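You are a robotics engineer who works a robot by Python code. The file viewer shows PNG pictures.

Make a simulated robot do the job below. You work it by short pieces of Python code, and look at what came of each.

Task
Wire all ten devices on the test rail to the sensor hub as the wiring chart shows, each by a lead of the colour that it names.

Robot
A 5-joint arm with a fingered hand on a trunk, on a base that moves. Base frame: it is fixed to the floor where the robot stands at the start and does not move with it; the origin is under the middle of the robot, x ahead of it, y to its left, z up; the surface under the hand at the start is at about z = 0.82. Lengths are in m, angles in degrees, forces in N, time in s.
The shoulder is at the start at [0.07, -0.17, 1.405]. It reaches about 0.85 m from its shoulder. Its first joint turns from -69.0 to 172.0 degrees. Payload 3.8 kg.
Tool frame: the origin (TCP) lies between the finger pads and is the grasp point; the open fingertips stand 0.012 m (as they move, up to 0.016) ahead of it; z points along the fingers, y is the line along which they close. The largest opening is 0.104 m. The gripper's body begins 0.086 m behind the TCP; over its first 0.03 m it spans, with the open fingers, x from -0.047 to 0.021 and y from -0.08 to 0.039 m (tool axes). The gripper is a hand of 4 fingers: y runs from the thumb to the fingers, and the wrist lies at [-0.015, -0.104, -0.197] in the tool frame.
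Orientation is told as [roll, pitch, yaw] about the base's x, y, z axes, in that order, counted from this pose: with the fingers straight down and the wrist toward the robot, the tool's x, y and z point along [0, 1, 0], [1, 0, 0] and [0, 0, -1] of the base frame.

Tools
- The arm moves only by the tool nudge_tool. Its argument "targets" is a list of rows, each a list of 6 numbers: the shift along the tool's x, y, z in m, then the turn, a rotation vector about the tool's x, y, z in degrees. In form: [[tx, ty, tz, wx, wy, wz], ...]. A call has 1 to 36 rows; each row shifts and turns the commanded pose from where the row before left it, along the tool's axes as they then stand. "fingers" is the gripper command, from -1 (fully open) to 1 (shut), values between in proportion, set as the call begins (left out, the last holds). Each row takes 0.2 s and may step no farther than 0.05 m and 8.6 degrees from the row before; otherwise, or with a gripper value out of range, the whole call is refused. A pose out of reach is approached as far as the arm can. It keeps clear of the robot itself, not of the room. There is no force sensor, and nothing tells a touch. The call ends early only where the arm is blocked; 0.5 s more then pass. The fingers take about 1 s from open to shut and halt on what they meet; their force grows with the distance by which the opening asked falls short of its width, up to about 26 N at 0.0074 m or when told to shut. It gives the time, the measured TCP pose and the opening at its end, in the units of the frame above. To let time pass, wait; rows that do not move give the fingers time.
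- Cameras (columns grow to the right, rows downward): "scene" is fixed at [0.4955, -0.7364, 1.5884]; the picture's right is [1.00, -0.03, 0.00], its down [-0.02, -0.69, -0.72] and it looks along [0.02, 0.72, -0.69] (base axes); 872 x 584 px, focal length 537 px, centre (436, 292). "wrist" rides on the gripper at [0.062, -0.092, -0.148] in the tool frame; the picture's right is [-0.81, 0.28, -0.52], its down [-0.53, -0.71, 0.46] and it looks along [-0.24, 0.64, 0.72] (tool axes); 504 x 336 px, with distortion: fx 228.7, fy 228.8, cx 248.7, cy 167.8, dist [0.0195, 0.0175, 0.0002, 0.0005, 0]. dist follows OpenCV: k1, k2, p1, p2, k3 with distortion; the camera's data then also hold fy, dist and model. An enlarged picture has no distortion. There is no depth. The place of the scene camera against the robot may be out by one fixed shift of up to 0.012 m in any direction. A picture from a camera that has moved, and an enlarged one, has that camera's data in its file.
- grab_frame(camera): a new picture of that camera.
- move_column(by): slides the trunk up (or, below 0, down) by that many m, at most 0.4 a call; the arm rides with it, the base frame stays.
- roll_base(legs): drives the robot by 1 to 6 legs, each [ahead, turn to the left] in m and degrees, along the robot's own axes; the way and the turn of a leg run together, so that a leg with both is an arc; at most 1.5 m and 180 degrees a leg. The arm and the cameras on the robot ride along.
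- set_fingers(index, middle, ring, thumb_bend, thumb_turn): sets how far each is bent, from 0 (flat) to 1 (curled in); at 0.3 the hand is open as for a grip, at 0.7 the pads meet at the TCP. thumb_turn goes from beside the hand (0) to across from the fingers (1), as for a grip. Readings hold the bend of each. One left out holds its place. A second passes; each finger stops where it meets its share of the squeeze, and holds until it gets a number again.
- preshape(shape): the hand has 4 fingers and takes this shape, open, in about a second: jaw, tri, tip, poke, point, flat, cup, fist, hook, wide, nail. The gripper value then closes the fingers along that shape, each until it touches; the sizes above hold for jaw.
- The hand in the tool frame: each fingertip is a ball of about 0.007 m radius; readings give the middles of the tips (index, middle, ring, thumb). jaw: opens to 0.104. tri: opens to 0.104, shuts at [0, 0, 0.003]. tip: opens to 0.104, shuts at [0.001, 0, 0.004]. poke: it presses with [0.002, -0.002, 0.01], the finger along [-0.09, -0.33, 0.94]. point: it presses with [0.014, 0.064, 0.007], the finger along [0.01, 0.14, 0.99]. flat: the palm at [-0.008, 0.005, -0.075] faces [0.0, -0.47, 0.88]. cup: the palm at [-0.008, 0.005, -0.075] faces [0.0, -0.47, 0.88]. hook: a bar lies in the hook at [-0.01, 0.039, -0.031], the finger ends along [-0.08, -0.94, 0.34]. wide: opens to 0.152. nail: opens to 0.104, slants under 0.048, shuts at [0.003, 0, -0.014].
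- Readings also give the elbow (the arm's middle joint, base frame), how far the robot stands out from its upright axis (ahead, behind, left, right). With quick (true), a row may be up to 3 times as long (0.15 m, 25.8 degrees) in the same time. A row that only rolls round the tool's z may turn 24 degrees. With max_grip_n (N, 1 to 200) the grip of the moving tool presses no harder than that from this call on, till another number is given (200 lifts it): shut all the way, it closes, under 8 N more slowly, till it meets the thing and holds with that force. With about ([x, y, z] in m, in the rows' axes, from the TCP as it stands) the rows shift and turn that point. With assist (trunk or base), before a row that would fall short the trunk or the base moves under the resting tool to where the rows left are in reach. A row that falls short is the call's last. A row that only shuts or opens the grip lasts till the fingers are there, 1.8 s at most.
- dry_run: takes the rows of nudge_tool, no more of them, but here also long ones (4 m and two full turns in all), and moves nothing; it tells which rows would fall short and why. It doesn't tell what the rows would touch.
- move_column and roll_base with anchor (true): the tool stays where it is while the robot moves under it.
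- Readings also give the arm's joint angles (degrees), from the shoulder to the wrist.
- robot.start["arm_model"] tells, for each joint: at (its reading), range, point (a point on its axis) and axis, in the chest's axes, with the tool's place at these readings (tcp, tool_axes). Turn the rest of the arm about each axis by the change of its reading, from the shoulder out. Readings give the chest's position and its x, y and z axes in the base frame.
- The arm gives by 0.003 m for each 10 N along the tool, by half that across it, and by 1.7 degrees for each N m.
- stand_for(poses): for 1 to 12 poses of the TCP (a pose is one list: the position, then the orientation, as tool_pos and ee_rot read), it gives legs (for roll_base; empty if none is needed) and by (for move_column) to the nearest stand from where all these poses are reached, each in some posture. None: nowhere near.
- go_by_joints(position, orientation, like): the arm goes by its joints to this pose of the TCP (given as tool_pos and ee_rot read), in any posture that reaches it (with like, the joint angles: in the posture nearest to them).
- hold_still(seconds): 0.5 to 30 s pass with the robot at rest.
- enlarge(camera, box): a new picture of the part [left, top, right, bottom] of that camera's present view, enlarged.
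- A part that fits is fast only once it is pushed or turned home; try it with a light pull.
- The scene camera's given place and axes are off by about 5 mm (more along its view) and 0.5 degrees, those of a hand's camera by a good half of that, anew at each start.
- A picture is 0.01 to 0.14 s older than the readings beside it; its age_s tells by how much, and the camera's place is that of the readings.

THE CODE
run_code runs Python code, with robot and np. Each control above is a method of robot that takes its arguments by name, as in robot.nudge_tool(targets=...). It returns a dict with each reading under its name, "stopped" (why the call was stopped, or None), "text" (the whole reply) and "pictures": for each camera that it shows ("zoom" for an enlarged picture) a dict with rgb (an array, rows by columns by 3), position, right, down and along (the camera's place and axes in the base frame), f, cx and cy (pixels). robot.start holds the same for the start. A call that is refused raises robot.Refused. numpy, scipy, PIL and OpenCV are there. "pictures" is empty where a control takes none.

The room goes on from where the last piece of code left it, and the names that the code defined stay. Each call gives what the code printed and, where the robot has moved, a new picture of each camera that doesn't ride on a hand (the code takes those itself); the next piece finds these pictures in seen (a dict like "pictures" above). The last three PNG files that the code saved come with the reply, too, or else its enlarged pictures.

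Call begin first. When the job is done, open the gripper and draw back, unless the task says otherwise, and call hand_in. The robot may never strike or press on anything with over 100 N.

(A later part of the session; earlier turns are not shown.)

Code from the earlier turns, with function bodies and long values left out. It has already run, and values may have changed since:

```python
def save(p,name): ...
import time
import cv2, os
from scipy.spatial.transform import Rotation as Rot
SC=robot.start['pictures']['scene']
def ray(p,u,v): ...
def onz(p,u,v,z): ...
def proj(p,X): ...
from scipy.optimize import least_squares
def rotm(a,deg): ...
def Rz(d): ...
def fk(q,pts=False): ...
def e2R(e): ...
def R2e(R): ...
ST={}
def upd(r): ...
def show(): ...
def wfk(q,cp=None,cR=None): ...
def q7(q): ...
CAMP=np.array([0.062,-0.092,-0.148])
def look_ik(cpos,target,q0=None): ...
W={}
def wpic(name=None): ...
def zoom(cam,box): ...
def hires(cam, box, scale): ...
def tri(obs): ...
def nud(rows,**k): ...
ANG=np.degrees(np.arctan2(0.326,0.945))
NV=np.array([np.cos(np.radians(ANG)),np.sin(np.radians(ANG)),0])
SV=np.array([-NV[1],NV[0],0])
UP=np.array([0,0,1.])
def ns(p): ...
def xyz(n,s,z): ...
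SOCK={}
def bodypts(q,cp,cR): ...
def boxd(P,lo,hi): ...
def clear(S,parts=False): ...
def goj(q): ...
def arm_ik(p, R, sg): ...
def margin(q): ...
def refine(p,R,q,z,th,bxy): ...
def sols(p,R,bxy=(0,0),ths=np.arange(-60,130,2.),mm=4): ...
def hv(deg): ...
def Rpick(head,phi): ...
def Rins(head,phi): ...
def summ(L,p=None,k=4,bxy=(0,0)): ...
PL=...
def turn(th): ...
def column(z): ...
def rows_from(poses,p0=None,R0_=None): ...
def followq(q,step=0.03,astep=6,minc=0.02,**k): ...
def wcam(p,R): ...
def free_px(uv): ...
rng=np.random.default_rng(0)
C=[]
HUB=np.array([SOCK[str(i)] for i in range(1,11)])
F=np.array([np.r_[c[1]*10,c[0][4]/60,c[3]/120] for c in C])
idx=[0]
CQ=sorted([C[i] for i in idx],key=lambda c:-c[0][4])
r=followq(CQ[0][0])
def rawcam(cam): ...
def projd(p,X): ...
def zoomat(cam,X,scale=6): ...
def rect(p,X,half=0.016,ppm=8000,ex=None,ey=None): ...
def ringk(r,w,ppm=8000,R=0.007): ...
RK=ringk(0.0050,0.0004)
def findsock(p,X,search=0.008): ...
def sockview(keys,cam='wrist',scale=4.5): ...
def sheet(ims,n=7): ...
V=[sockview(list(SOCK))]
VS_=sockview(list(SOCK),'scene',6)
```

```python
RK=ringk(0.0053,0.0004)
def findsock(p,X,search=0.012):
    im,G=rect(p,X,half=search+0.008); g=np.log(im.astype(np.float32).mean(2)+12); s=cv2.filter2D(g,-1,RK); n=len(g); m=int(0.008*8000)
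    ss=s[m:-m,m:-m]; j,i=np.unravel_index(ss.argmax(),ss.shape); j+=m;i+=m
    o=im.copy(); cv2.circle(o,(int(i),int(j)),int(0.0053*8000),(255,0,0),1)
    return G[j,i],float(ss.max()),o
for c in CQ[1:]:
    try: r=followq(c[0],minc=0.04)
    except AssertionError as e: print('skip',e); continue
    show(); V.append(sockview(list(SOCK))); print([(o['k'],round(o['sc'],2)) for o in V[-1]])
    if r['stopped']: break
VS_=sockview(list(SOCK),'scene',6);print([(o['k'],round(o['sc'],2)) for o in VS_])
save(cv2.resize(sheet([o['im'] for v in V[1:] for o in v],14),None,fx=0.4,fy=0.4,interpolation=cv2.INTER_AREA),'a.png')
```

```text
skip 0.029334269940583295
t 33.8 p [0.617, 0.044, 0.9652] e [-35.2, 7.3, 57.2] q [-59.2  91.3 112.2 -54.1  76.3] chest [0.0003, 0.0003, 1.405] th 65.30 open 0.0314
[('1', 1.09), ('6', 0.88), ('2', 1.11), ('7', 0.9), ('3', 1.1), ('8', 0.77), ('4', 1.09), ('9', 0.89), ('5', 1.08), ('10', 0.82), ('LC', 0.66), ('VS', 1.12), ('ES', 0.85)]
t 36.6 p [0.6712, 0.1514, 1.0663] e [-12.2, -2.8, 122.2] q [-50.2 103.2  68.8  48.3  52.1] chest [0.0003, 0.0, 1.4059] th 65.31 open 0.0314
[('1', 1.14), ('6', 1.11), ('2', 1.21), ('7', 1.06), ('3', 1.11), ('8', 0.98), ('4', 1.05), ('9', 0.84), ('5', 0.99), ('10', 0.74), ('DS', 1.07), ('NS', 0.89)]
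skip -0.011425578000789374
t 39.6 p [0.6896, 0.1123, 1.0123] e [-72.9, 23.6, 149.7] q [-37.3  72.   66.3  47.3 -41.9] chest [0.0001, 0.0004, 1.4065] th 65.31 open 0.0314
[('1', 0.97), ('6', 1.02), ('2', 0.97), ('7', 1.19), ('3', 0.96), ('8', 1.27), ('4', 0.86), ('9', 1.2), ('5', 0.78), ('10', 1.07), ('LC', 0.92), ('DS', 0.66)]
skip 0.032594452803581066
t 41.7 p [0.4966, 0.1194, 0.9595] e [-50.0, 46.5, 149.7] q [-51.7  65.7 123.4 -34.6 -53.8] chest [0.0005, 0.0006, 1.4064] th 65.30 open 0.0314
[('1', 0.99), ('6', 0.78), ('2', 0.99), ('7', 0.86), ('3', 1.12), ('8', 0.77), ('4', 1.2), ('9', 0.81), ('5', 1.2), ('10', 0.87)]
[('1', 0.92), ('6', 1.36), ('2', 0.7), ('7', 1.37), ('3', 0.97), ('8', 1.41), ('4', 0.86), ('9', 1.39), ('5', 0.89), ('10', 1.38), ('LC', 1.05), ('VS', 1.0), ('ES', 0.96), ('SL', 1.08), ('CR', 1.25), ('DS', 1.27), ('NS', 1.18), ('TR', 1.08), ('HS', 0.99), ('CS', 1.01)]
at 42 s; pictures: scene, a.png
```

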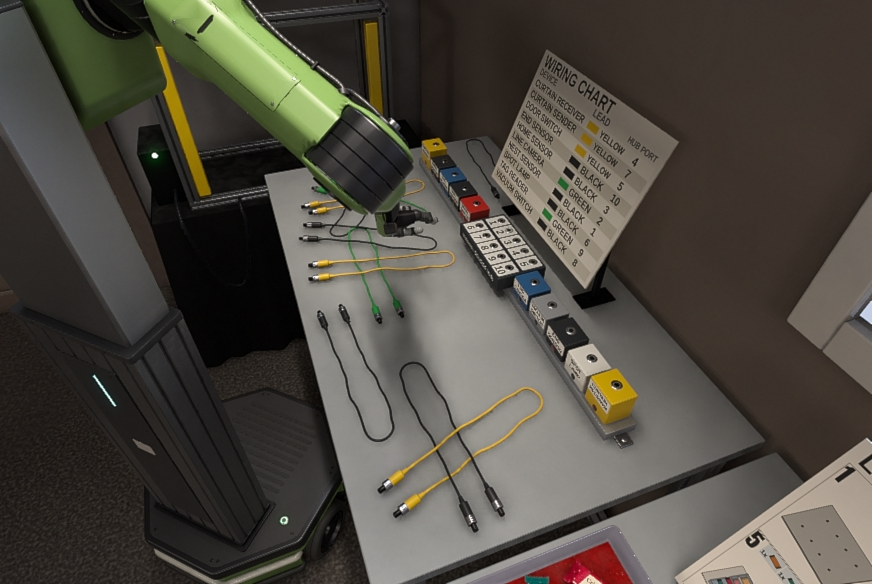

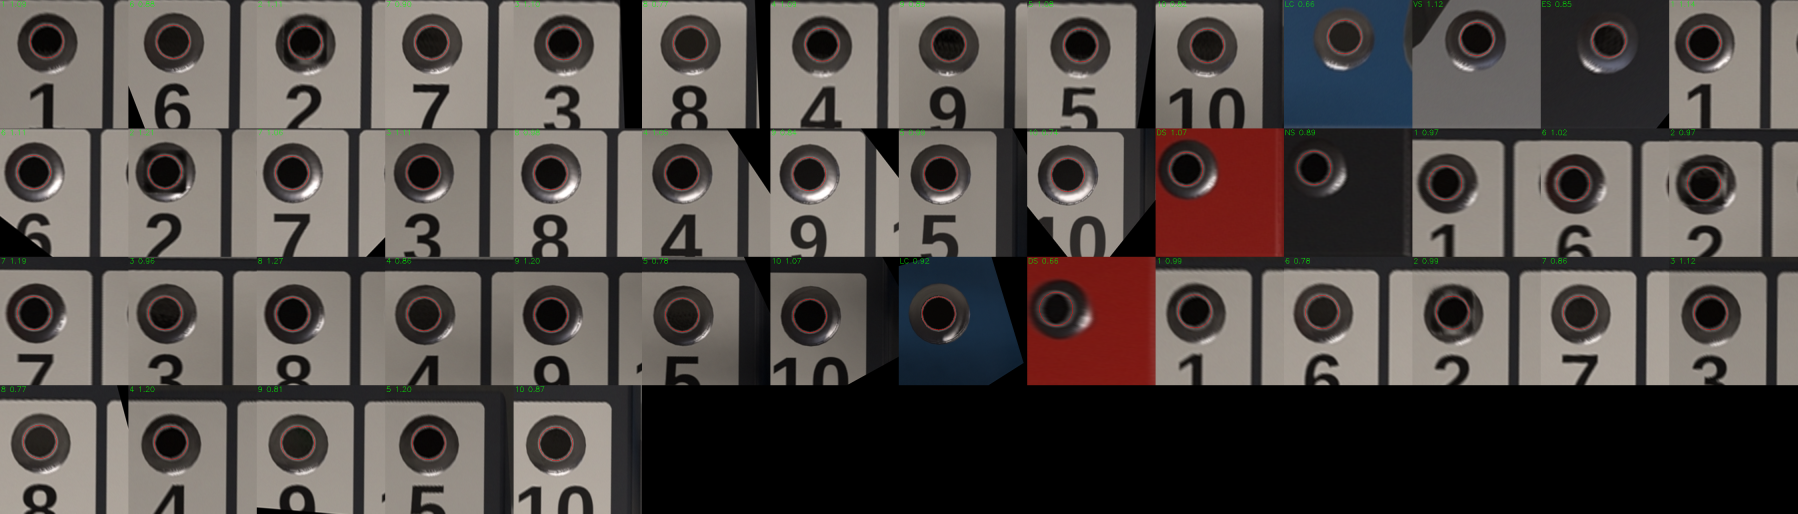

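```python
def fromimg(p,keys):
    out=[]
    for k in keys:
        Y,sc,o=findsock(p,SOCK[k]); out.append(dict(k=k,Y=Y,sc=sc,im=o,cam={a:b for a,b in p.items() if a!='rgb'}))
    return out
V.append(fromimg(W['s1'],[str(i) for i in range(1,11)]+['DS','LC','VS','ES','SL','CR'])); V.append(fromimg(W['s2'],['CS']))
print([round(o['sc'],2) for o in V[-2]+V[-1]])
DEV=['CR','SL','ES','VS','LC','DS','NS','TR','HS','CS']
def camR(c):
    M=np.array([c['right'],c['down'],c['along']]).T; u,_,vt=np.linalg.svd(M); return u@vt
def model(x):
    ang,n0,s0,hz,hp,hr,dn,dp,d0=x[:9]; N=hv(ang);S=hv(ang+90);M={}
    for i in range(5):
        M[str(i+1)]=(n0+hr/2)*N+(s0-hp*(i-2))*S+hz*UP; M[str(i+6)]=(n0-hr/2)*N+(s0-hp*(i-2))*S+hz*UP
    for i,k in enumerate(DEV):
        j=i-5 if i>=5 else 4-i; sg=1 if i>=5 else -1
        M[k]=dn*N+(s0+sg*(d0+dp*j))*S+x[9+i]*UP
    return M
def bundle(V,VS_,x0=None):
    nv=len(V)
    def res(x,verbose=False):
        M=model(x); out=[]; w=x[19:25]; s=x[25:31]
        for vi,v in enumerate(V+[VS_]):
            for o in v:
                if o['sc']<0.55: continue
                c=o['cam']; Rc=camR(c); d=Rc.T@(o['Y']-c['position'])
                e=(w+x[31+6*vi:37+6*vi]) if vi<nv else s
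                Xc=Rot.from_rotvec(e[3:]).as_matrix().T@(Rc.T@(M[o['k']]-c['position'])-e[:3])
                r=(Xc[:2]/Xc[2]-d[:2]/d[2])*d[2]/0.00012; out.append(r)
                if verbose and np.abs(r).max()>3: print(vi,o['k'],r*0.12)
        if verbose: print('rms mm',np.sqrt(np.mean(np.square(out)))*0.12)
        pv=x[31:].reshape(-1,6)/np.array([0.0005]*3+[0.0018]*3)
        return np.r_[np.ravel(out),pv.ravel(),w/np.array([0.004]*3+[0.008]*3),s/np.array([0.012]*3+[0.012]*3)]
    x=np.r_[ANG,0.684,-0.064,0.873,0.0375,0.054,0.678,0.068,0.141,[SOCK[k][2] for k in DEV],np.zeros(12+6*nv)]
    s=least_squares(res,x,x_scale=np.r_[0.1,np.full(len(x)-1,0.001)],loss='soft_l1',f_scale=2); res(s.x,True)
    sd=np.sqrt(np.diag(np.linalg.pinv(s.jac.T@s.jac))); return s.x,sd
X_,sd=bundle(V,VS_)
print(X_[:19]);print(sd[:19]);print('wrist',X_[19:25],sd[19:25]);print('scene',X_[25:31],sd[25:31]);print(X_[31:].reshape(-1,6))
```

```text
[0.6, 0.46, 0.56, 0.6, 0.56, 0.71, 0.68, 0.73, 0.59, 0.66, 0.85, 0.59, 0.54, 0.7, 0.79, 0.56, 0.38]
rms mm 0.03374889370406847
[18.6255  0.6879 -0.0539  0.8726  0.038   0.0539  0.6824  0.0679  0.1428  0.8964  0.8844  0.8845  0.8846  0.8846  0.8846  0.8846  0.8846  0.8846  0.8966]
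[0.08   0.0005 0.0009 0.0007 0.0001 0.0001 0.0005 0.0001 0.0002 0.0007 0.0007 0.0007 0.0007 0.0007 0.0007 0.0007 0.0007 0.0007 0.0007]
wrist [-0.0027  0.0006 -0.0019  0.001   0.0009  0.0008] [0.0005 0.0003 0.0007 0.0012 0.0009 0.0012]
scene [-0.0052 -0.0025  0.0017  0.0012  0.0055 -0.0028] [0.0018 0.0012 0.002  0.0009 0.0016 0.0016]
[[-0.0001  0.0001 -0.0001 -0.0006 -0.0001 -0.0006]
 [ 0.0001 -0.0002  0.0004  0.0014  0.0013 -0.0008]
 [-0.0005 -0.      0.0001 -0.0005 -0.0007  0.0011]
 [ 0.0002  0.0002 -0.0004 -0.0005 -0.0004  0.0004]
 [ 0.0002 -0.      0.0001  0.0003  0.001  -0.0002]
 [ 0.     -0.0001 -0.0002 -0.0001 -0.0009  0.0002]
 [ 0.      0.      0.      0.      0.      0.    ]]
at 42 s; pictures: none, as the robot has not moved
```

```python
ANG=X_[0]; NV=hv(ANG); SV=hv(ANG+90); SOCK=model(X_); CORR={'wrist':X_[19:25].copy(),'scene':X_[25:31].copy()}
def fix(p,cam,e=None):
    e=CORR[cam] if e is None else e; Rc=camR(p); o=dict(p); o['position']=np.array(p['position'])+Rc@e[:3]; Rn=Rc@Rot.from_rotvec(e[3:]).as_matrix()
    o['right'],o['down'],o['along']=Rn[:,0],Rn[:,1],Rn[:,2]; return o
SCF=fix(SC,'scene')
def zf(cam,X,scale=6): return fix(zoomat(cam,X,scale),cam)
print({k:np.round(ns(v),4).tolist() for k,v in SOCK.items()})
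s1=fix(W['s1'],'wrist');s1b=fix(W['s1b'],'wrist');sc0=fix(W['sc0'],'scene')
print('chart',ns(tri([(s1,780,149),(sc0,978,504)])[0]), ns(onz(SCF,492,176,0.902)))
print('railfoot',ns(tri([(s1,1226,316),(sc0,1094,958)])[0]))
for k,(a,b) in {'btip':((445,581),(242,553)),'btip2':((447,684),(177,572)),'gtip':((613,427),(362,610))}.items(): print(k,*tri([(s1b,*a),(sc0,*b)]))
print(ns(onz(SCF,765,441,0.82)),ns(onz(SCF,490,136,0.82)),ns(onz(SCF,265,174,0.82)),ns(onz(SCF,370,583,0.82)))
TZ=0.82
def clear(S,parts=False):
    P=ns(S[:,:3]);r=S[:,3]
    tab=boxd(P,(0.235,-0.61,0.77),(0.92,0.5,TZ))-r
    rail=np.minimum(boxd(P,(0.648,-0.497,0.8),(0.708,0.39,0.8846)),boxd(P,(0.625,-0.16,0.8),(0.732,0.052,0.8726)))
    rail=np.minimum(rail,np.minimum(boxd(P,(0.648,-0.497,0.8),(0.708,-0.44,0.8966)),boxd(P,(0.648,0.332,0.8),(0.708,0.39,0.8966))))-r
    c,s=np.cos(np.radians(20.6)),np.sin(np.radians(20.6))
    dn,dz=P[:,0]-0.751,P[:,2]-0.902
    C=np.c_[dn*c-dz*s,P[:,1],dn*s+dz*c]
    chart=boxd(C,(0,-0.264,0),(0.008,0.158,0.30))-r
    wall=0.92-P[:,0]-r
    if parts: return tab,rail,chart,wall
    return np.minimum(np.minimum(tab,rail),np.minimum(chart,wall))
def conf(): return dict(th=ST['th'],z=ST['cp'][2],q=ST['q'].copy())
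def cpose(c): return wfk(c['q'],np.r_[ST['cp'][:2],c['z']],Rz(c['th']))
def cclear(c): return clear(bodypts(c['q'],np.r_[ST['cp'][:2],c['z']],Rz(c['th']))).min()
def simul(steps,c=None,verbose=True):
    c=dict(conf() if c is None else c); path=[]; tot=1
    for k,v in steps:
        a=c[k]; mc=1
        for t in np.linspace(0,1,16)[1:]:
            c[k]=a+(v-a)*t; mc=min(mc,cclear(c)); path.append(cpose(c))
        tot=min(tot,mc)
        if verbose: print('  ',k,np.round(v,3),'-> nsz',np.round(ns(path[-1][0]),3),'minclear %.3f'%mc)
    return tot,path
def run(steps,minc=0.03,**kw):
    mc,_=simul(steps,verbose=False); assert mc>minc,mc
    for k,v in steps:
        if k=='th':
            if abs(v-ST['th'])<0.3: continue
            r=upd(robot.roll_base(legs=[[0,float(v-ST['th'])]]))
        elif k=='z':
            if abs(v-ST['cp'][2])<0.0003: continue
            r=column(v)
        else: r=followq(v,minc=minc-0.01,**kw)
        if r['stopped']: show(); raise RuntimeError(r['stopped'])
    show()
A=onz(SCF,340,304,0.828);B=onz(SCF,347,321,0.828); hd=np.degrees(np.arctan2(*(A-B)[[1,0]])); g=A-0.033*hv(hd); print(g,hd)
L=sols(g,Rpick(hd,50),ths=[50]); summ(L)
for h in (-50,-40,-30,-20): print(h); summ(sols(SOCK['ES']+UP*0.025,Rins(ANG+h,50),ths=[50]))
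th,z,q,_=L[0]
steps=[('z',1.47),('th',50),('q',q),('z',z+0.08)]; simul(steps); run(steps)
z1=zf('wrist',g,3); save(z1,'a.png')
```

```text
{'1': [0.7148, 0.022, 0.8726], '6': [0.6609, 0.022, 0.8726], '2': [0.7148, -0.0159, 0.8726], '7': [0.6609, -0.0159, 0.8726], '3': [0.7148, -0.0539, 0.8726], '8': [0.6609, -0.0539, 0.8726], '4': [0.7148, -0.0919, 0.8726], '9': [0.6609, -0.0919, 0.8726], '5': [0.7148, -0.1298, 0.8726], '10': [0.6609, -0.1298, 0.8726], 'CR': [0.6824, -0.4684, 0.8964], 'SL': [0.6824, -0.4005, 0.8844], 'ES': [0.6824, -0.3325, 0.8845], 'VS': [0.6824, -0.2646, 0.8846], 'LC': [0.6824, -0.1967, 0.8846], 'DS': [0.6824, 0.0889, 0.8846], 'NS': [0.6824, 0.1568, 0.8846], 'TR': [0.6824, 0.2248, 0.8846], 'HS': [0.6824, 0.2927, 0.8846], 'CS': [0.6824, 0.3606, 0.8966]}
chart [ 0.7503 -0.2634  0.9029] [0.7511 0.1577 0.902 ]
railfoot [ 0.6776 -0.5258  0.8259]
btip [0.3257 0.0336 0.8286] [0.0002, 0.0002]
btip2 [0.2849 0.0166 0.8289] [0.0, 0.0]
gtip [ 0.4076 -0.0177  0.8257] [0.0003, 0.0003]
[ 0.8933 -0.6038  0.82  ] [0.9015 0.4854 0.82  ] [0.2414 0.494  0.82  ] [ 0.239  -0.5893  0.82  ]
[0.3361 0.0044 0.828 ] 111.15932726987828
   th 50 z 1.365 [-53.  33. 106.   1.  79.] g 1.33 arm clear 0.090
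-50
   none
-40
   th 50 z 1.425 [-12.  48.  63.  -4.  -5.] g 0.59 arm clear 0.114
-30
   th 50 z 1.362 [-24.  62.  73.   0.   6.] g 1.28 arm clear 0.114
-20
   th 50 z 1.339 [-29.  68.  71.  12.   8.] g 1.72 arm clear 0.114
   z 1.47 -> nsz [ 0.509 -0.045  1.024] minclear 0.124
   th 50 -> nsz [ 0.479 -0.178  1.024] minclear 0.176
   q [-52.97   32.508 105.858   1.392  78.503] -> nsz [ 0.321 -0.103  0.933] minclear 0.098
   z 1.445 -> nsz [ 0.321 -0.103  0.908] minclear 0.079
t 51.4 p [0.3372, 0.0063, 0.9068] e [40.1, 0.1, 21.3] q [-52.9  32.8 106.1   1.2  78.9] chest [0.0012, -0.0002, 1.4428] th 50.21 open 0.0314
at 51 s; pictures: scene, a.png
```

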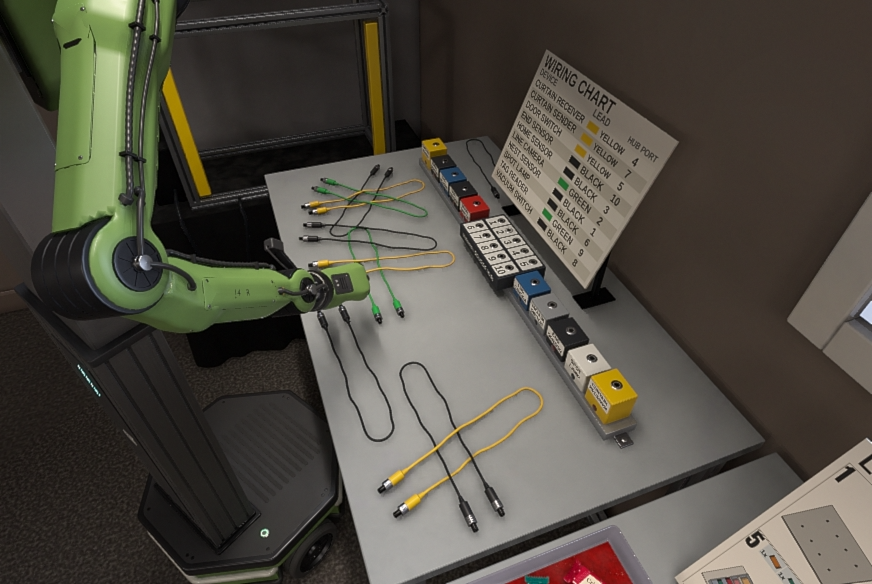

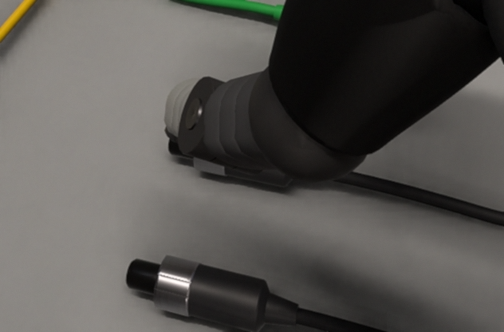

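```python
def rectplug(p,tip,d,ppm=12000,t0=-0.008,t1=0.07,hw=0.016):
    # picture in the plane through the axis, facing the camera; columns = distance back from the tip
    v=tip-0.03*d-p['position']; e=np.cross(d,v); e/=np.linalg.norm(e)
    t=np.arange(t0,t1,1/ppm); w=np.arange(-hw,hw,1/ppm)
    G=tip-t[None,:,None]*d+w[:,None,None]*e; uv=proj(p,G).astype(np.float32)
    im=cv2.remap(p['rgb'],uv[...,0],uv[...,1],cv2.INTER_CUBIC); im=np.clip(255*(im/255.)**0.6*1.15,0,255).astype(np.uint8)
    for x in np.arange(0,t1,0.005): cv2.line(im,(int((x-t0)*ppm),0),(int((x-t0)*ppm),14 if round(x*1000)%10==0 else 7),(255,0,0),1)
    for y in np.arange(-0.015,0.016,0.005): cv2.line(im,(0,int((y+hw)*ppm)),(10,int((y+hw)*ppm)),(255,0,0),1)
    return im
ims=[]
for k in ['Y1a','Y1b','Y2a','K2a']:
    a,b=PL[k];A=onz(SCF,*a,0.828);B=onz(SCF,*b,0.828); d=(A-B)/np.linalg.norm(A-B); z=zf('scene',A-0.025*d); ims.append(rectplug(z,A,d)); print(k,A,d,np.degrees(np.arccos(abs(d@(A-z['position'])/np.linalg.norm(A-z['position'])))))
z=zf('wrist',A-0.025*d,3); ims.append(rectplug(z,A,d)); save(z,'b.png')
a,b=PL['G1a'];A=onz(SCF,*a,0.828);B=onz(SCF,*b,0.828); d=(A-B)/np.linalg.norm(A-B); z=zf('scene',A-0.025*d); ims.append(rectplug(z,A,d))
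save(sheet(ims,2),'a.png')
```

```text
Y1a [ 0.4227 -0.3591  0.828 ] [-0.7686 -0.6397  0.    ] 77.27268264243307
Y1b [ 0.4444 -0.397   0.828 ] [-0.8179 -0.5753  0.    ] 79.21197717921042
Y2a [0.2495 0.1115 0.828 ] [-0.9933 -0.1152  0.    ] 82.98648354132122
K2a [0.2844 0.0192 0.828 ] [-0.3526  0.9358  0.    ] 44.53810932538753
at 51 s; pictures: b.png, a.png
```

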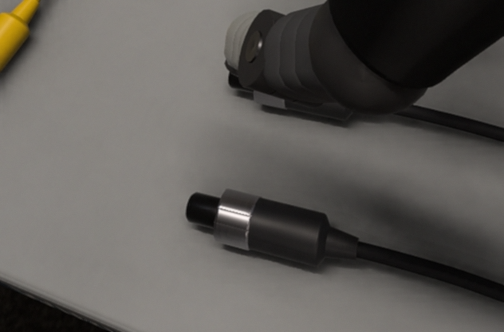

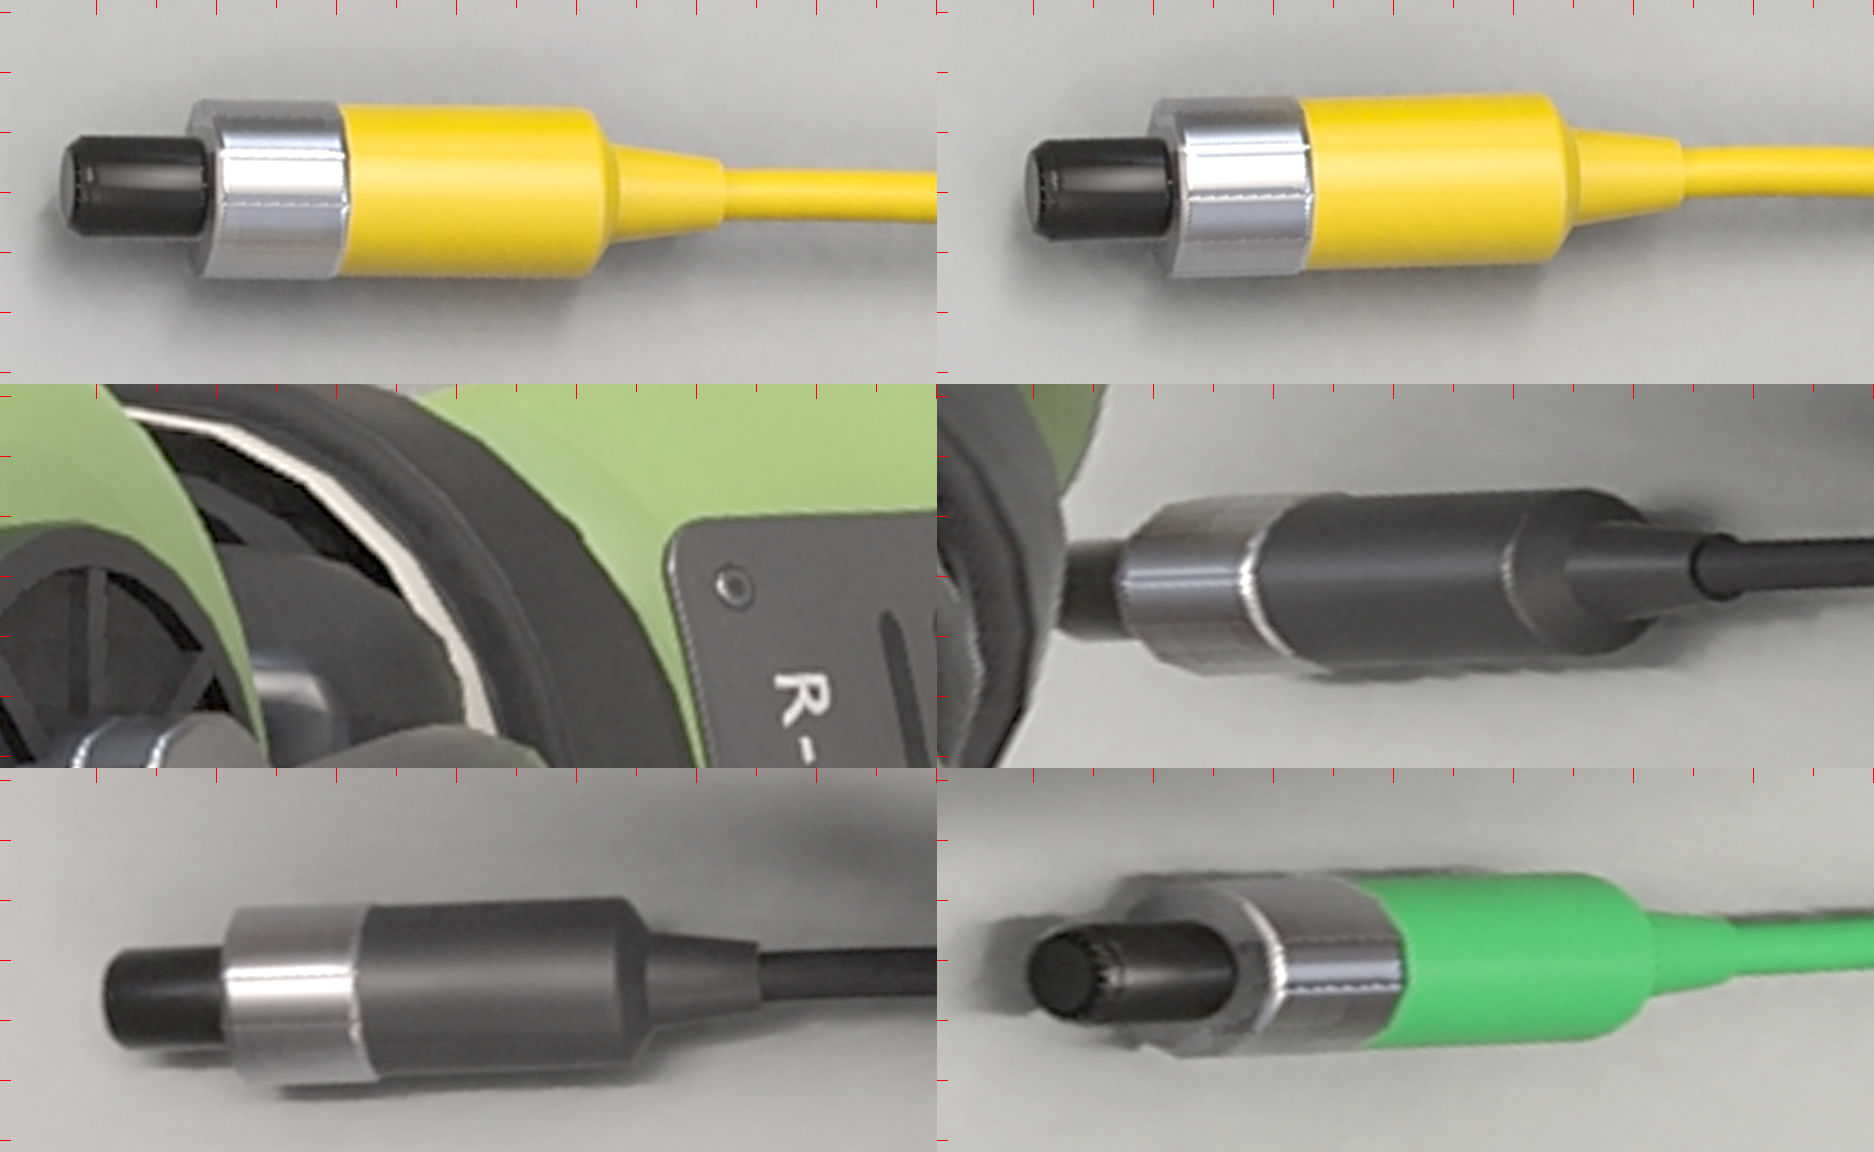

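```python
from scipy.ndimage import map_coordinates
from scipy.optimize import minimize
def perp(d):
    a=np.cross(d,UP if abs(d[2])<0.9 else NV); a/=np.linalg.norm(a); return a,np.cross(d,a)
SEG=[(0.0015,0.0095,0.00415,7),(0.012,0.0215,0.00733,7),(0.024,0.0425,0.0070,12)]
def outline(cpos,tip,d,tmax=0.06):
    v=cpos-(tip-0.02*d); v/=np.linalg.norm(v); e=np.cross(d,v); sn=np.linalg.norm(e); e/=sn; f=np.cross(e,d); cs=v@d   # f: radial, toward the camera
    P=[];T=[];Wt=[]
    for si,(a,b,r,n) in enumerate(SEG):
        if si==0 and cs<0: b=min(b,0.011-0.0061*(-cs)/sn-0.0005)
        for t in np.linspace(a,b,n):
            if t>tmax or b<a: continue
            for s in(1,-1): P.append(tip-t*d+s*r*e);T.append(d);Wt.append(1)
    def arc(t,r,side,angs,w=1):
        for a in np.radians(angs):
            P.append(tip-t*d+r*(np.sin(a)*e+side*np.cos(a)*f));T.append(np.cos(a)*e-side*np.sin(a)*f);Wt.append(w)
    side=-1 if cs>0 else 1
    if abs(cs)<0.7: arc(0,0.0033,side,np.linspace(-60,60,7),1.3)
    else: arc(0.0009,0.00415,side,np.linspace(-60,60,7),1.3)
    arc(0.011,0.0072,side,[-70,-60,-50,50,60,70],1)
    if tmax>0.0225: arc(0.0225,0.0072,1,np.linspace(-65,65,7),0.8)
    if tmax>0.045: arc(0.0437,0.007,-side,[-70,-55,55,70],0.8)
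    return np.array(P),np.array(T),np.array(Wt)
def grads(p,sig):
    g=np.sqrt(p['rgb'].astype(np.float32)+4); g=cv2.GaussianBlur(g,(0,0),sig)
    return cv2.Sobel(g,cv2.CV_32F,1,0)/8*sig,cv2.Sobel(g,cv2.CV_32F,0,1)/8*sig
def escore(p,G,tip,d,tmax):
    P,T,w=outline(p['position'],tip,d,tmax); uv=proj(p,P); tv=proj(p,P+T*1e-4)-uv; tv/=np.linalg.norm(tv,axis=1)[:,None]+1e-12
    m=uv.astype(np.float32)[None]; h,wd=G[0].shape[:2]
    x0=np.clip(np.floor(uv[:,0]).astype(int),0,wd-2);y0=np.clip(np.floor(uv[:,1]).astype(int),0,h-2);fx=np.clip(uv[:,0]-x0,0,1)[:,None];fy=np.clip(uv[:,1]-y0,0,1)[:,None]
    gx,gy=[(g[y0,x0]*(1-fx)+g[y0,x0+1]*fx)*(1-fy)+(g[y0+1,x0]*(1-fx)+g[y0+1,x0+1]*fx)*fy for g in G]
    gn=np.linalg.norm(gx*tv[:,1:2]-gy*tv[:,0:1],axis=1); gt=np.linalg.norm(gx*tv[:,0:1]+gy*tv[:,1:2],axis=1)
    return float((w*np.log1p(np.maximum(gn-gt*0.7,0)/0.35)).sum())/60
def fitplug(views,mk,x0,spread,prior=None,tmax=0.06,n0=500,seed=0):
    rng=np.random.default_rng(seed); x0=np.array(x0,float); spread=np.array(spread,float); best=None
    def cost(u,Gs):
        x=x0+u*spread; tip,d=mk(x); return -sum(escore(p,G,tip,d,tmax) for p,G in zip(views,Gs))+(prior(x) if prior else 0)
    tip,d=mk(x0); ppm=[p['f']/np.linalg.norm(p['position']-tip)/1000 for p in views]
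    Gs=[grads(p,max(1,0.7*k)) for p,k in zip(views,ppm)]
    U=np.vstack([np.zeros(len(x0)),rng.uniform(-1,1,(n0,len(x0)))]); c=np.array([cost(u,Gs) for u in U]); U=U[np.argsort(c)[:5]]
    def nm(u,Gs,st): return minimize(cost,u,args=(Gs,),method='Nelder-Mead',options=dict(initial_simplex=np.vstack([u,u+st*np.eye(len(u))]),xatol=2e-3,fatol=1e-4,maxfev=500))
    U=[nm(u,Gs,0.2).x for u in U]; Gs=[grads(p,max(0.9,0.22*k)) for p,k in zip(views,ppm)]
    s=min([nm(u,Gs,0.06) for u in U],key=lambda s:s.fun); s=nm(s.x,Gs,0.03); x=x0+s.x*spread
    return x,[round(escore(p,G,*mk(x),tmax),2) for p,G in zip(views,Gs)]
def overlay(p,tip=None,d=None,half=0.04,size=440,marks=(),ctr=None):
    ctr=tip-0.022*d if ctr is None else ctr; u,v=proj(p,ctr); k=size/(2*half*p['f']/((ctr-p['position'])@p['along']))
    M=np.array([[k,0,size/2-k*u],[0,k,size/2-k*v]]); im=cv2.warpAffine(p['rgb'],M,(size,size),flags=cv2.INTER_CUBIC); im=np.clip(255*(im/255.)**0.65*1.1,0,255).astype(np.uint8)
    f=lambda X:proj(p,X)*k+M[:,2]
    if tip is not None:
        for a in f(outline(p['position'],tip,d)[0]): cv2.circle(im,(int(round(a[0]*4)),int(round(a[1]*4))),5,(255,0,0),-1,shift=2)
    for X in marks:
        for a in f(np.atleast_2d(X)): cv2.circle(im,(int(round(a[0]*4)),int(round(a[1]*4))),5,(0,255,255),-1,shift=2)
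    return im
PZ=0.8275
def lying(views,g,hd,zfree=False,sp=0.006,sa=10):
    # g: point 33 mm behind the tip
    if zfree:
        mk=lambda x:(x[:3]+0.033*hv(x[3]),hv(x[3])); x,s=fitplug(views,mk,np.r_[g,hd],[sp,sp,0.002,sa]); G,h=x[:3],x[3]
    else:
        mk=lambda x:(np.r_[x[:2],g[2]]+0.033*hv(x[2]),hv(x[2])); x,s=fitplug(views,mk,np.r_[g[:2],hd],[sp,sp,sa]); G,h=np.r_[x[:2],g[2]],x[2]
    return G,h,s,[overlay(p,*mk(x)) for p in views]
def guess(a,b):
    A=onz(SCF,*a,PZ);B=onz(SCF,*b,PZ); hd=np.degrees(np.arctan2(*(A-B)[[1,0]])); return A-0.036*hv(hd),hd
t0=time.time()
g,hd=guess(*PL['K2a']); G,h,s,o=lying([zf('scene',g),zf('wrist',g,2.5)],g,hd,True); print(G,h,s,time.time()-t0)
g,hd=guess(*PL['K2b']); G2,h2,s,o2=lying([zf('scene',g)],g,hd); print(G2,h2,s)
g,hd=guess(*PL['G1a']); G3,h3,s,o3=lying([zf('scene',g)],g,hd); print(G3,h3,s)
save(sheet(o+o2+o3,4),'a.png')
```

```text
[ 0.2951 -0.0123  0.8241] 113.31360010670141 [0.77, 1.7] 7.942170143127441
[0.3375 0.0029 0.8275] 112.88999131120855 [1.62]
[0.3977 0.0129 0.8275] -72.56217272500325 [1.58]
at 51 s; pictures: a.png
```

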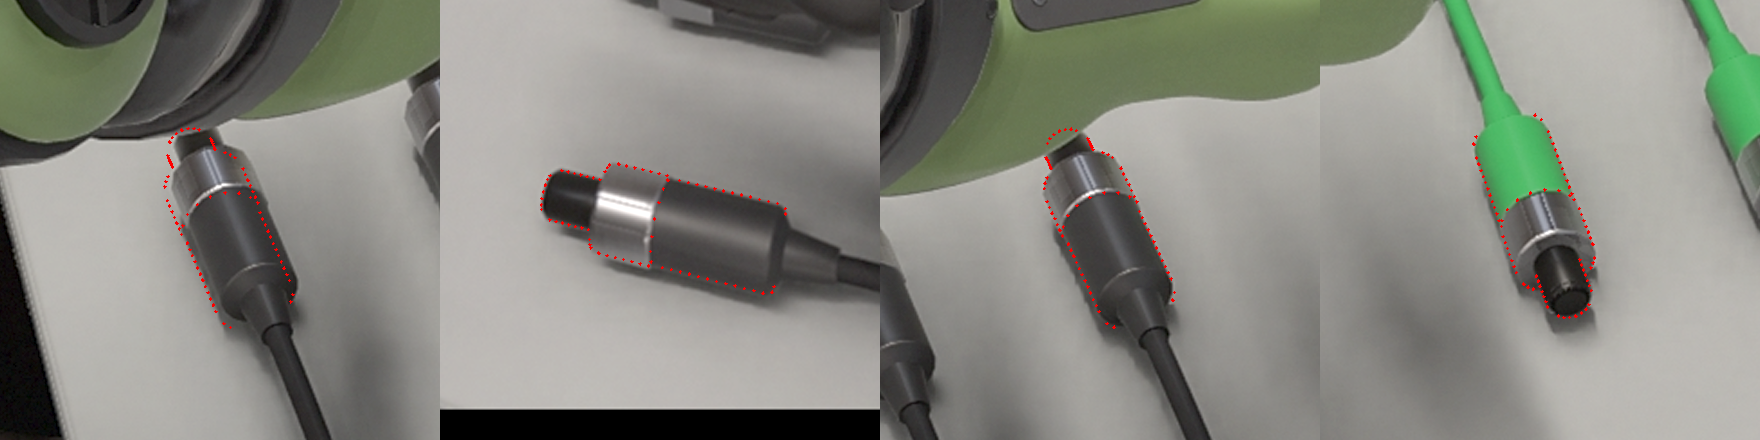

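```python
def unfix(p,raw,Y):
    # same pixel, seen through the raw camera: a point on that raw ray
    u,v=proj(p,Y); o,d=ray({k:raw[k] for k in raw if k not in('rgb','dist')},u,v); return o+d*np.linalg.norm(Y-p['position'])
def strip(p): return {a:b for a,b in p.items() if a!='rgb'}
PV={};ims=[];PLUG={}
V.append([]) # present pose
for k in ['K2a','K2b','G1a','G1b','Y2a','Y2b','K3a','K3b','Y3a','Y3b','G2a','G2b','K4a','K4b','Y1a','Y1b','K1a','K1b']:
    g,hd=guess(*PL[k]); src=[]
    if k in('K2a','K2b','G1a','G1b','Y2a','Y2b'): src=[(5,W['s1b']),(-1,W['sc0'])]
    elif k in('K3a','K3b','Y3a','Y3b','G2a','G2b','K4a','K4b'): src=[(6,W['s2']),(-1,zoomat('scene',g))]
    else: src=[(-1,zoomat('scene',g))]
    if k=='K2a': src.append((7,zoomat('wrist',g,2.5)))
    if k=='G1b': src=src[:1]+[(-1,zoomat('scene',g))]
    PV[k]=[]
    for vi,raw in src:
        p=fix(raw,'scene' if vi<0 else 'wrist'); G,h,s,o=lying([p],g,hd,sp=0.007,sa=12); print(k,vi,G,round(h,1),s)
        PV[k].append((vi,raw,p,G,h,s[0])); ims.append(cv2.resize(o[0],(220,220),interpolation=cv2.INTER_AREA))
save(sheet(ims,8),'a.png')
```

```text
K2a 5 [ 0.2972 -0.0141  0.8275] 112.8 [2.24]
K2a -1 [ 0.2968 -0.0142  0.8275] 112.4 [2.46]
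K2a 7 [ 0.2945 -0.0136  0.8275] 112.7 [1.61]
K2b 5 [0.3375 0.0029 0.8275] 112.6 [2.15]
K2b -1 [0.3373 0.0027 0.8275] 112.3 [2.39]
G1a 5 [0.3973 0.0133 0.8275] -72.6 [1.71]
G1a -1 [0.3975 0.0132 0.8275] -72.6 [1.93]
G1b 5 [0.4389 0.0281 0.8275] -70.7 [1.61]
G1b -1 [0.4397 0.0279 0.8275] -70.7 [1.74]
Y2a 5 [0.2825 0.1174 0.8275] -170.0 [1.87]
Y2a -1 [0.2821 0.118  0.8275] -169.4 [1.76]
Y2b 5 [0.2756 0.1611 0.8275] -171.1 [1.87]
Y2b -1 [0.2761 0.1551 0.8275] -182.1 [1.55]
K3a 6 [0.2399 0.2524 0.8275] -184.0 [2.12]
K3a -1 [0.2413 0.2494 0.8275] -184.2 [1.93]
K3b 6 [0.2415 0.3052 0.8275] 176.8 [2.15]
K3b -1 [0.2431 0.3022 0.8275] 178.1 [1.87]
Y3a 6 [0.2463 0.3626 0.8275] -165.8 [1.79]
Y3a -1 [0.2476 0.3609 0.8275] -160.9 [1.65]
Y3b 6 [0.2236 0.3917 0.8275] -160.2 [1.77]
Y3b -1 [0.2252 0.3873 0.8275] -161.6 [1.88]
G2a 6 [0.2366 0.4522 0.8275] 152.0 [1.87]
G2a -1 [0.2384 0.4483 0.8275] 152.9 [1.66]
G2b 6 [0.2544 0.4926 0.8275] 151.6 [1.85]
G2b -1 [0.2561 0.4885 0.8275] 152.1 [1.74]
K4a 6 [0.3634 0.5456 0.8275] 69.0 [2.21]
K4a -1 [0.3644 0.5412 0.8275] 69.2 [1.92]
K4b 6 [0.402  0.5305 0.8275] 74.1 [2.05]
K4b -1 [0.402  0.5263 0.8275] 71.8 [1.53]
Y1a -1 [ 0.4461 -0.3393  0.8275] -141.3 [1.69]
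Y1b -1 [ 0.4707 -0.3771  0.8275] -143.5 [1.68]
K1a -1 [ 0.5482 -0.3907  0.8275] -68.6 [1.61]
K1b -1 [ 0.5872 -0.3701  0.8275] -66.5 [1.52]
at 51 s; pictures: a.png
```

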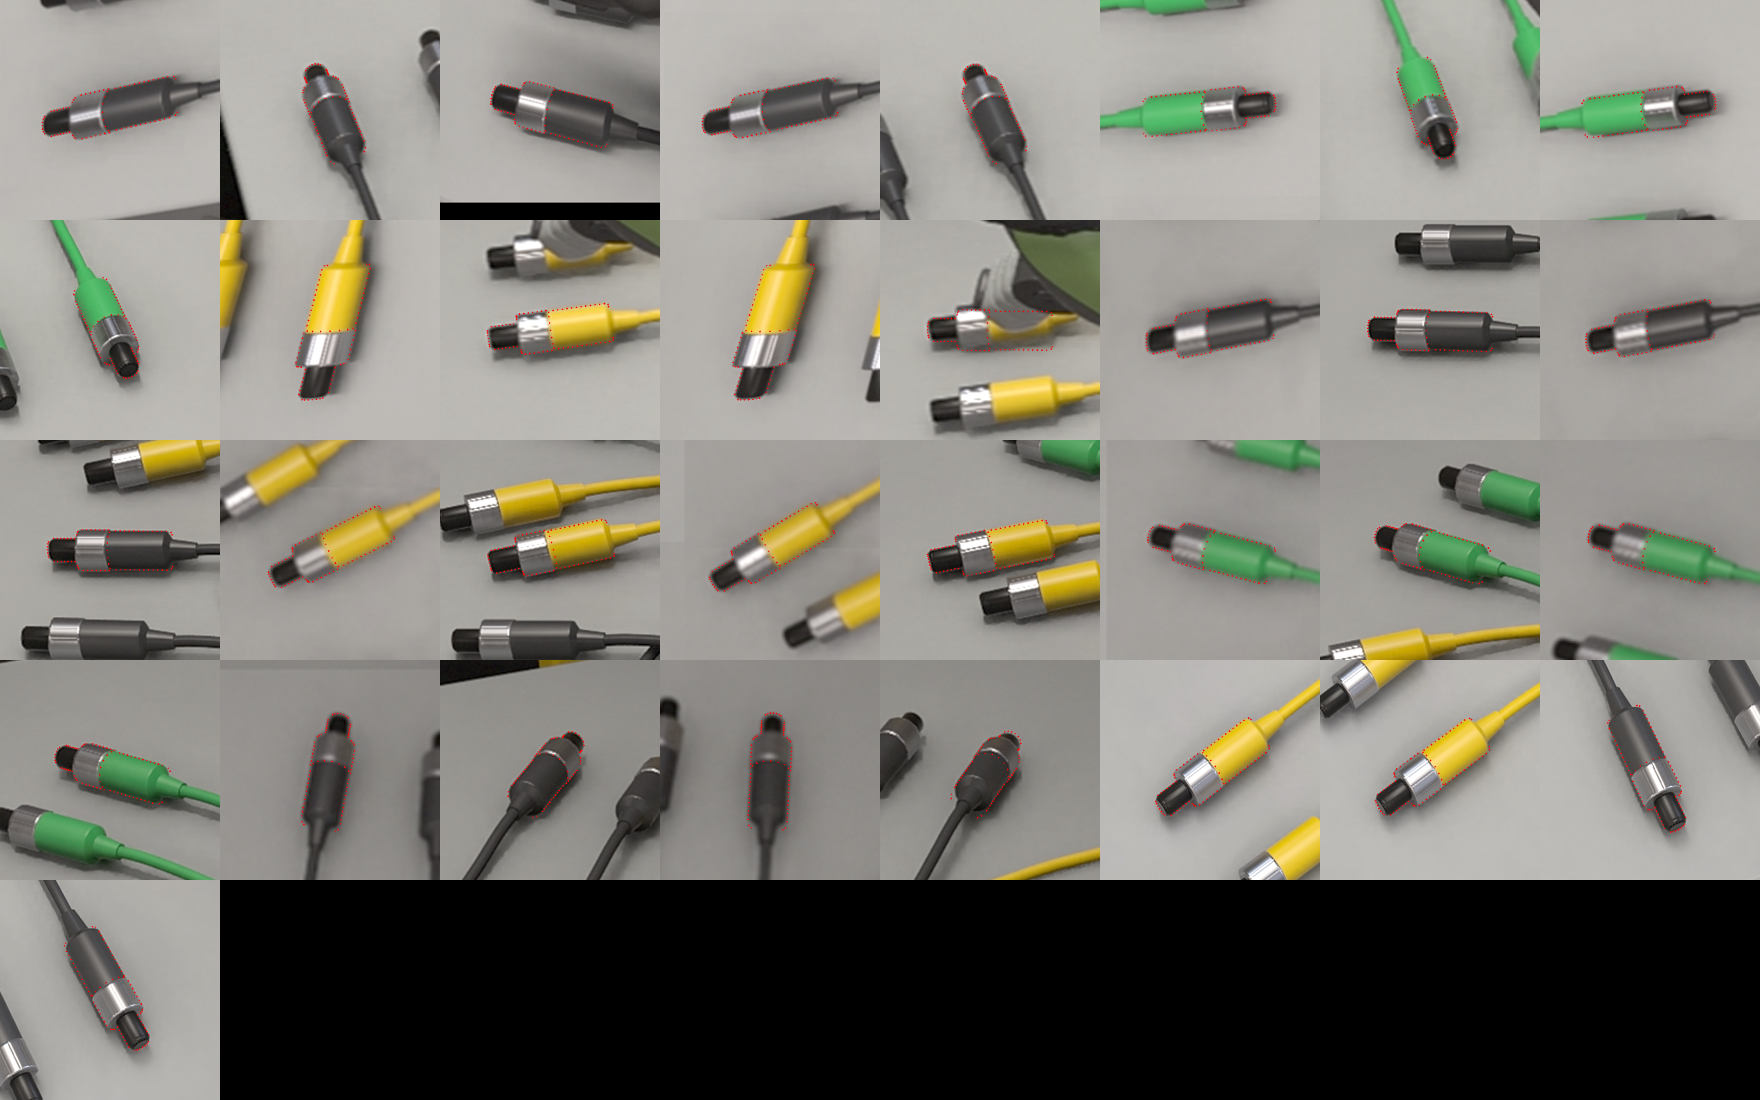

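```python
def settle(t=0.7): return upd(robot.hold_still(seconds=t))
show(); g=np.array([0.297,-0.0141,PZ])
for i in range(2):
    settle(1); show()
    for scl in (2.5,5):
        p=zf('wrist',g,scl); G,h,s,o=lying([p],g,112.6,sp=0.004,sa=3); print(G,h,s,p['age_s'],p['position'],p['f'],p['cx'],p['cy'])
raw=rawcam('wrist'); K=np.array([[raw['f'],0,raw['cx']],[0,raw['fy'],raw['cy']],[0,0,1]]); K2=np.array([[600,0,650],[0,600,440],[0,0,1.]])
mx,my=cv2.initUndistortRectifyMap(K,raw['dist'],None,K2,(1300,880),cv2.CV_32FC1); p=dict(strip(raw),rgb=cv2.remap(raw['rgb'],mx,my,cv2.INTER_CUBIC),f=600,cx=650,cy=440,dist=None); p=fix(p,'wrist')
G,h,s,o=lying([p],g,112.6,sp=0.004,sa=3); print(G,h,s); save(p,'a.png')
for k in ['G1a','G1b','Y2a','Y2b']:
    g=PV[k][0][3];G,h,s,o=lying([p],g,PV[k][0][4],sp=0.004,sa=3); print(k,G-g,h,s,proj(p,g))
```

```text
t 51.4 p [0.3372, 0.0063, 0.9068] e [40.1, 0.1, 21.3] q [-52.9  32.8 106.1   1.2  78.9] chest [0.0012, -0.0002, 1.4428] th 50.21 open 0.0314
t 52.4 p [0.3372, 0.006, 0.9066] e [40.1, 0.1, 21.3] q [-52.9  32.7 106.    1.2  78.8] chest [0.0012, -0.0003, 1.4429] th 50.21 open 0.0314
[ 0.2945 -0.0135  0.8275] 112.62261369078345 [1.61] 0.042 [ 0.2652 -0.0723  1.0612] 574.7 251.4 -84.6
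[ 0.2945 -0.0137  0.8275] 112.3043399015644 [1.6] 0.042 [ 0.2652 -0.0723  1.0612] 1150.7 250.7 -503.2
t 53.4 p [0.3372, 0.006, 0.9066] e [40.1, 0.1, 21.3] q [-52.9  32.7 106.    1.2  78.8] chest [0.0012, -0.0003, 1.4429] th 50.21 open 0.0314
[ 0.2945 -0.0135  0.8275] 112.57093894362882 [1.63] 0.038 [ 0.2652 -0.0723  1.0612] 574.7 251.4 -84.6
[ 0.2945 -0.0137  0.8275] 112.33251867334553 [1.6] 0.038 [ 0.2652 -0.0723  1.0612] 1150.7 250.7 -503.2
[ 0.2946 -0.0133  0.8275] 112.66150045174055 [1.51]
G1a [-0.0024  0.0044  0.    ] -73.05509702606487 [0.11] [741.2793 543.7951]
G1b [0.0015 0.0027 0.    ] -65.81783744642757 [0.35] [759.2819 471.797 ]
Y2a [-0.0022  0.0021  0.    ] -168.46110609294743 [1.29] [405.9843 621.1075]
Y2b [-0.0023  0.0027  0.    ] -169.16479391025285 [1.26] [340.878  585.2805]
at 53 s; pictures: scene, a.png
```

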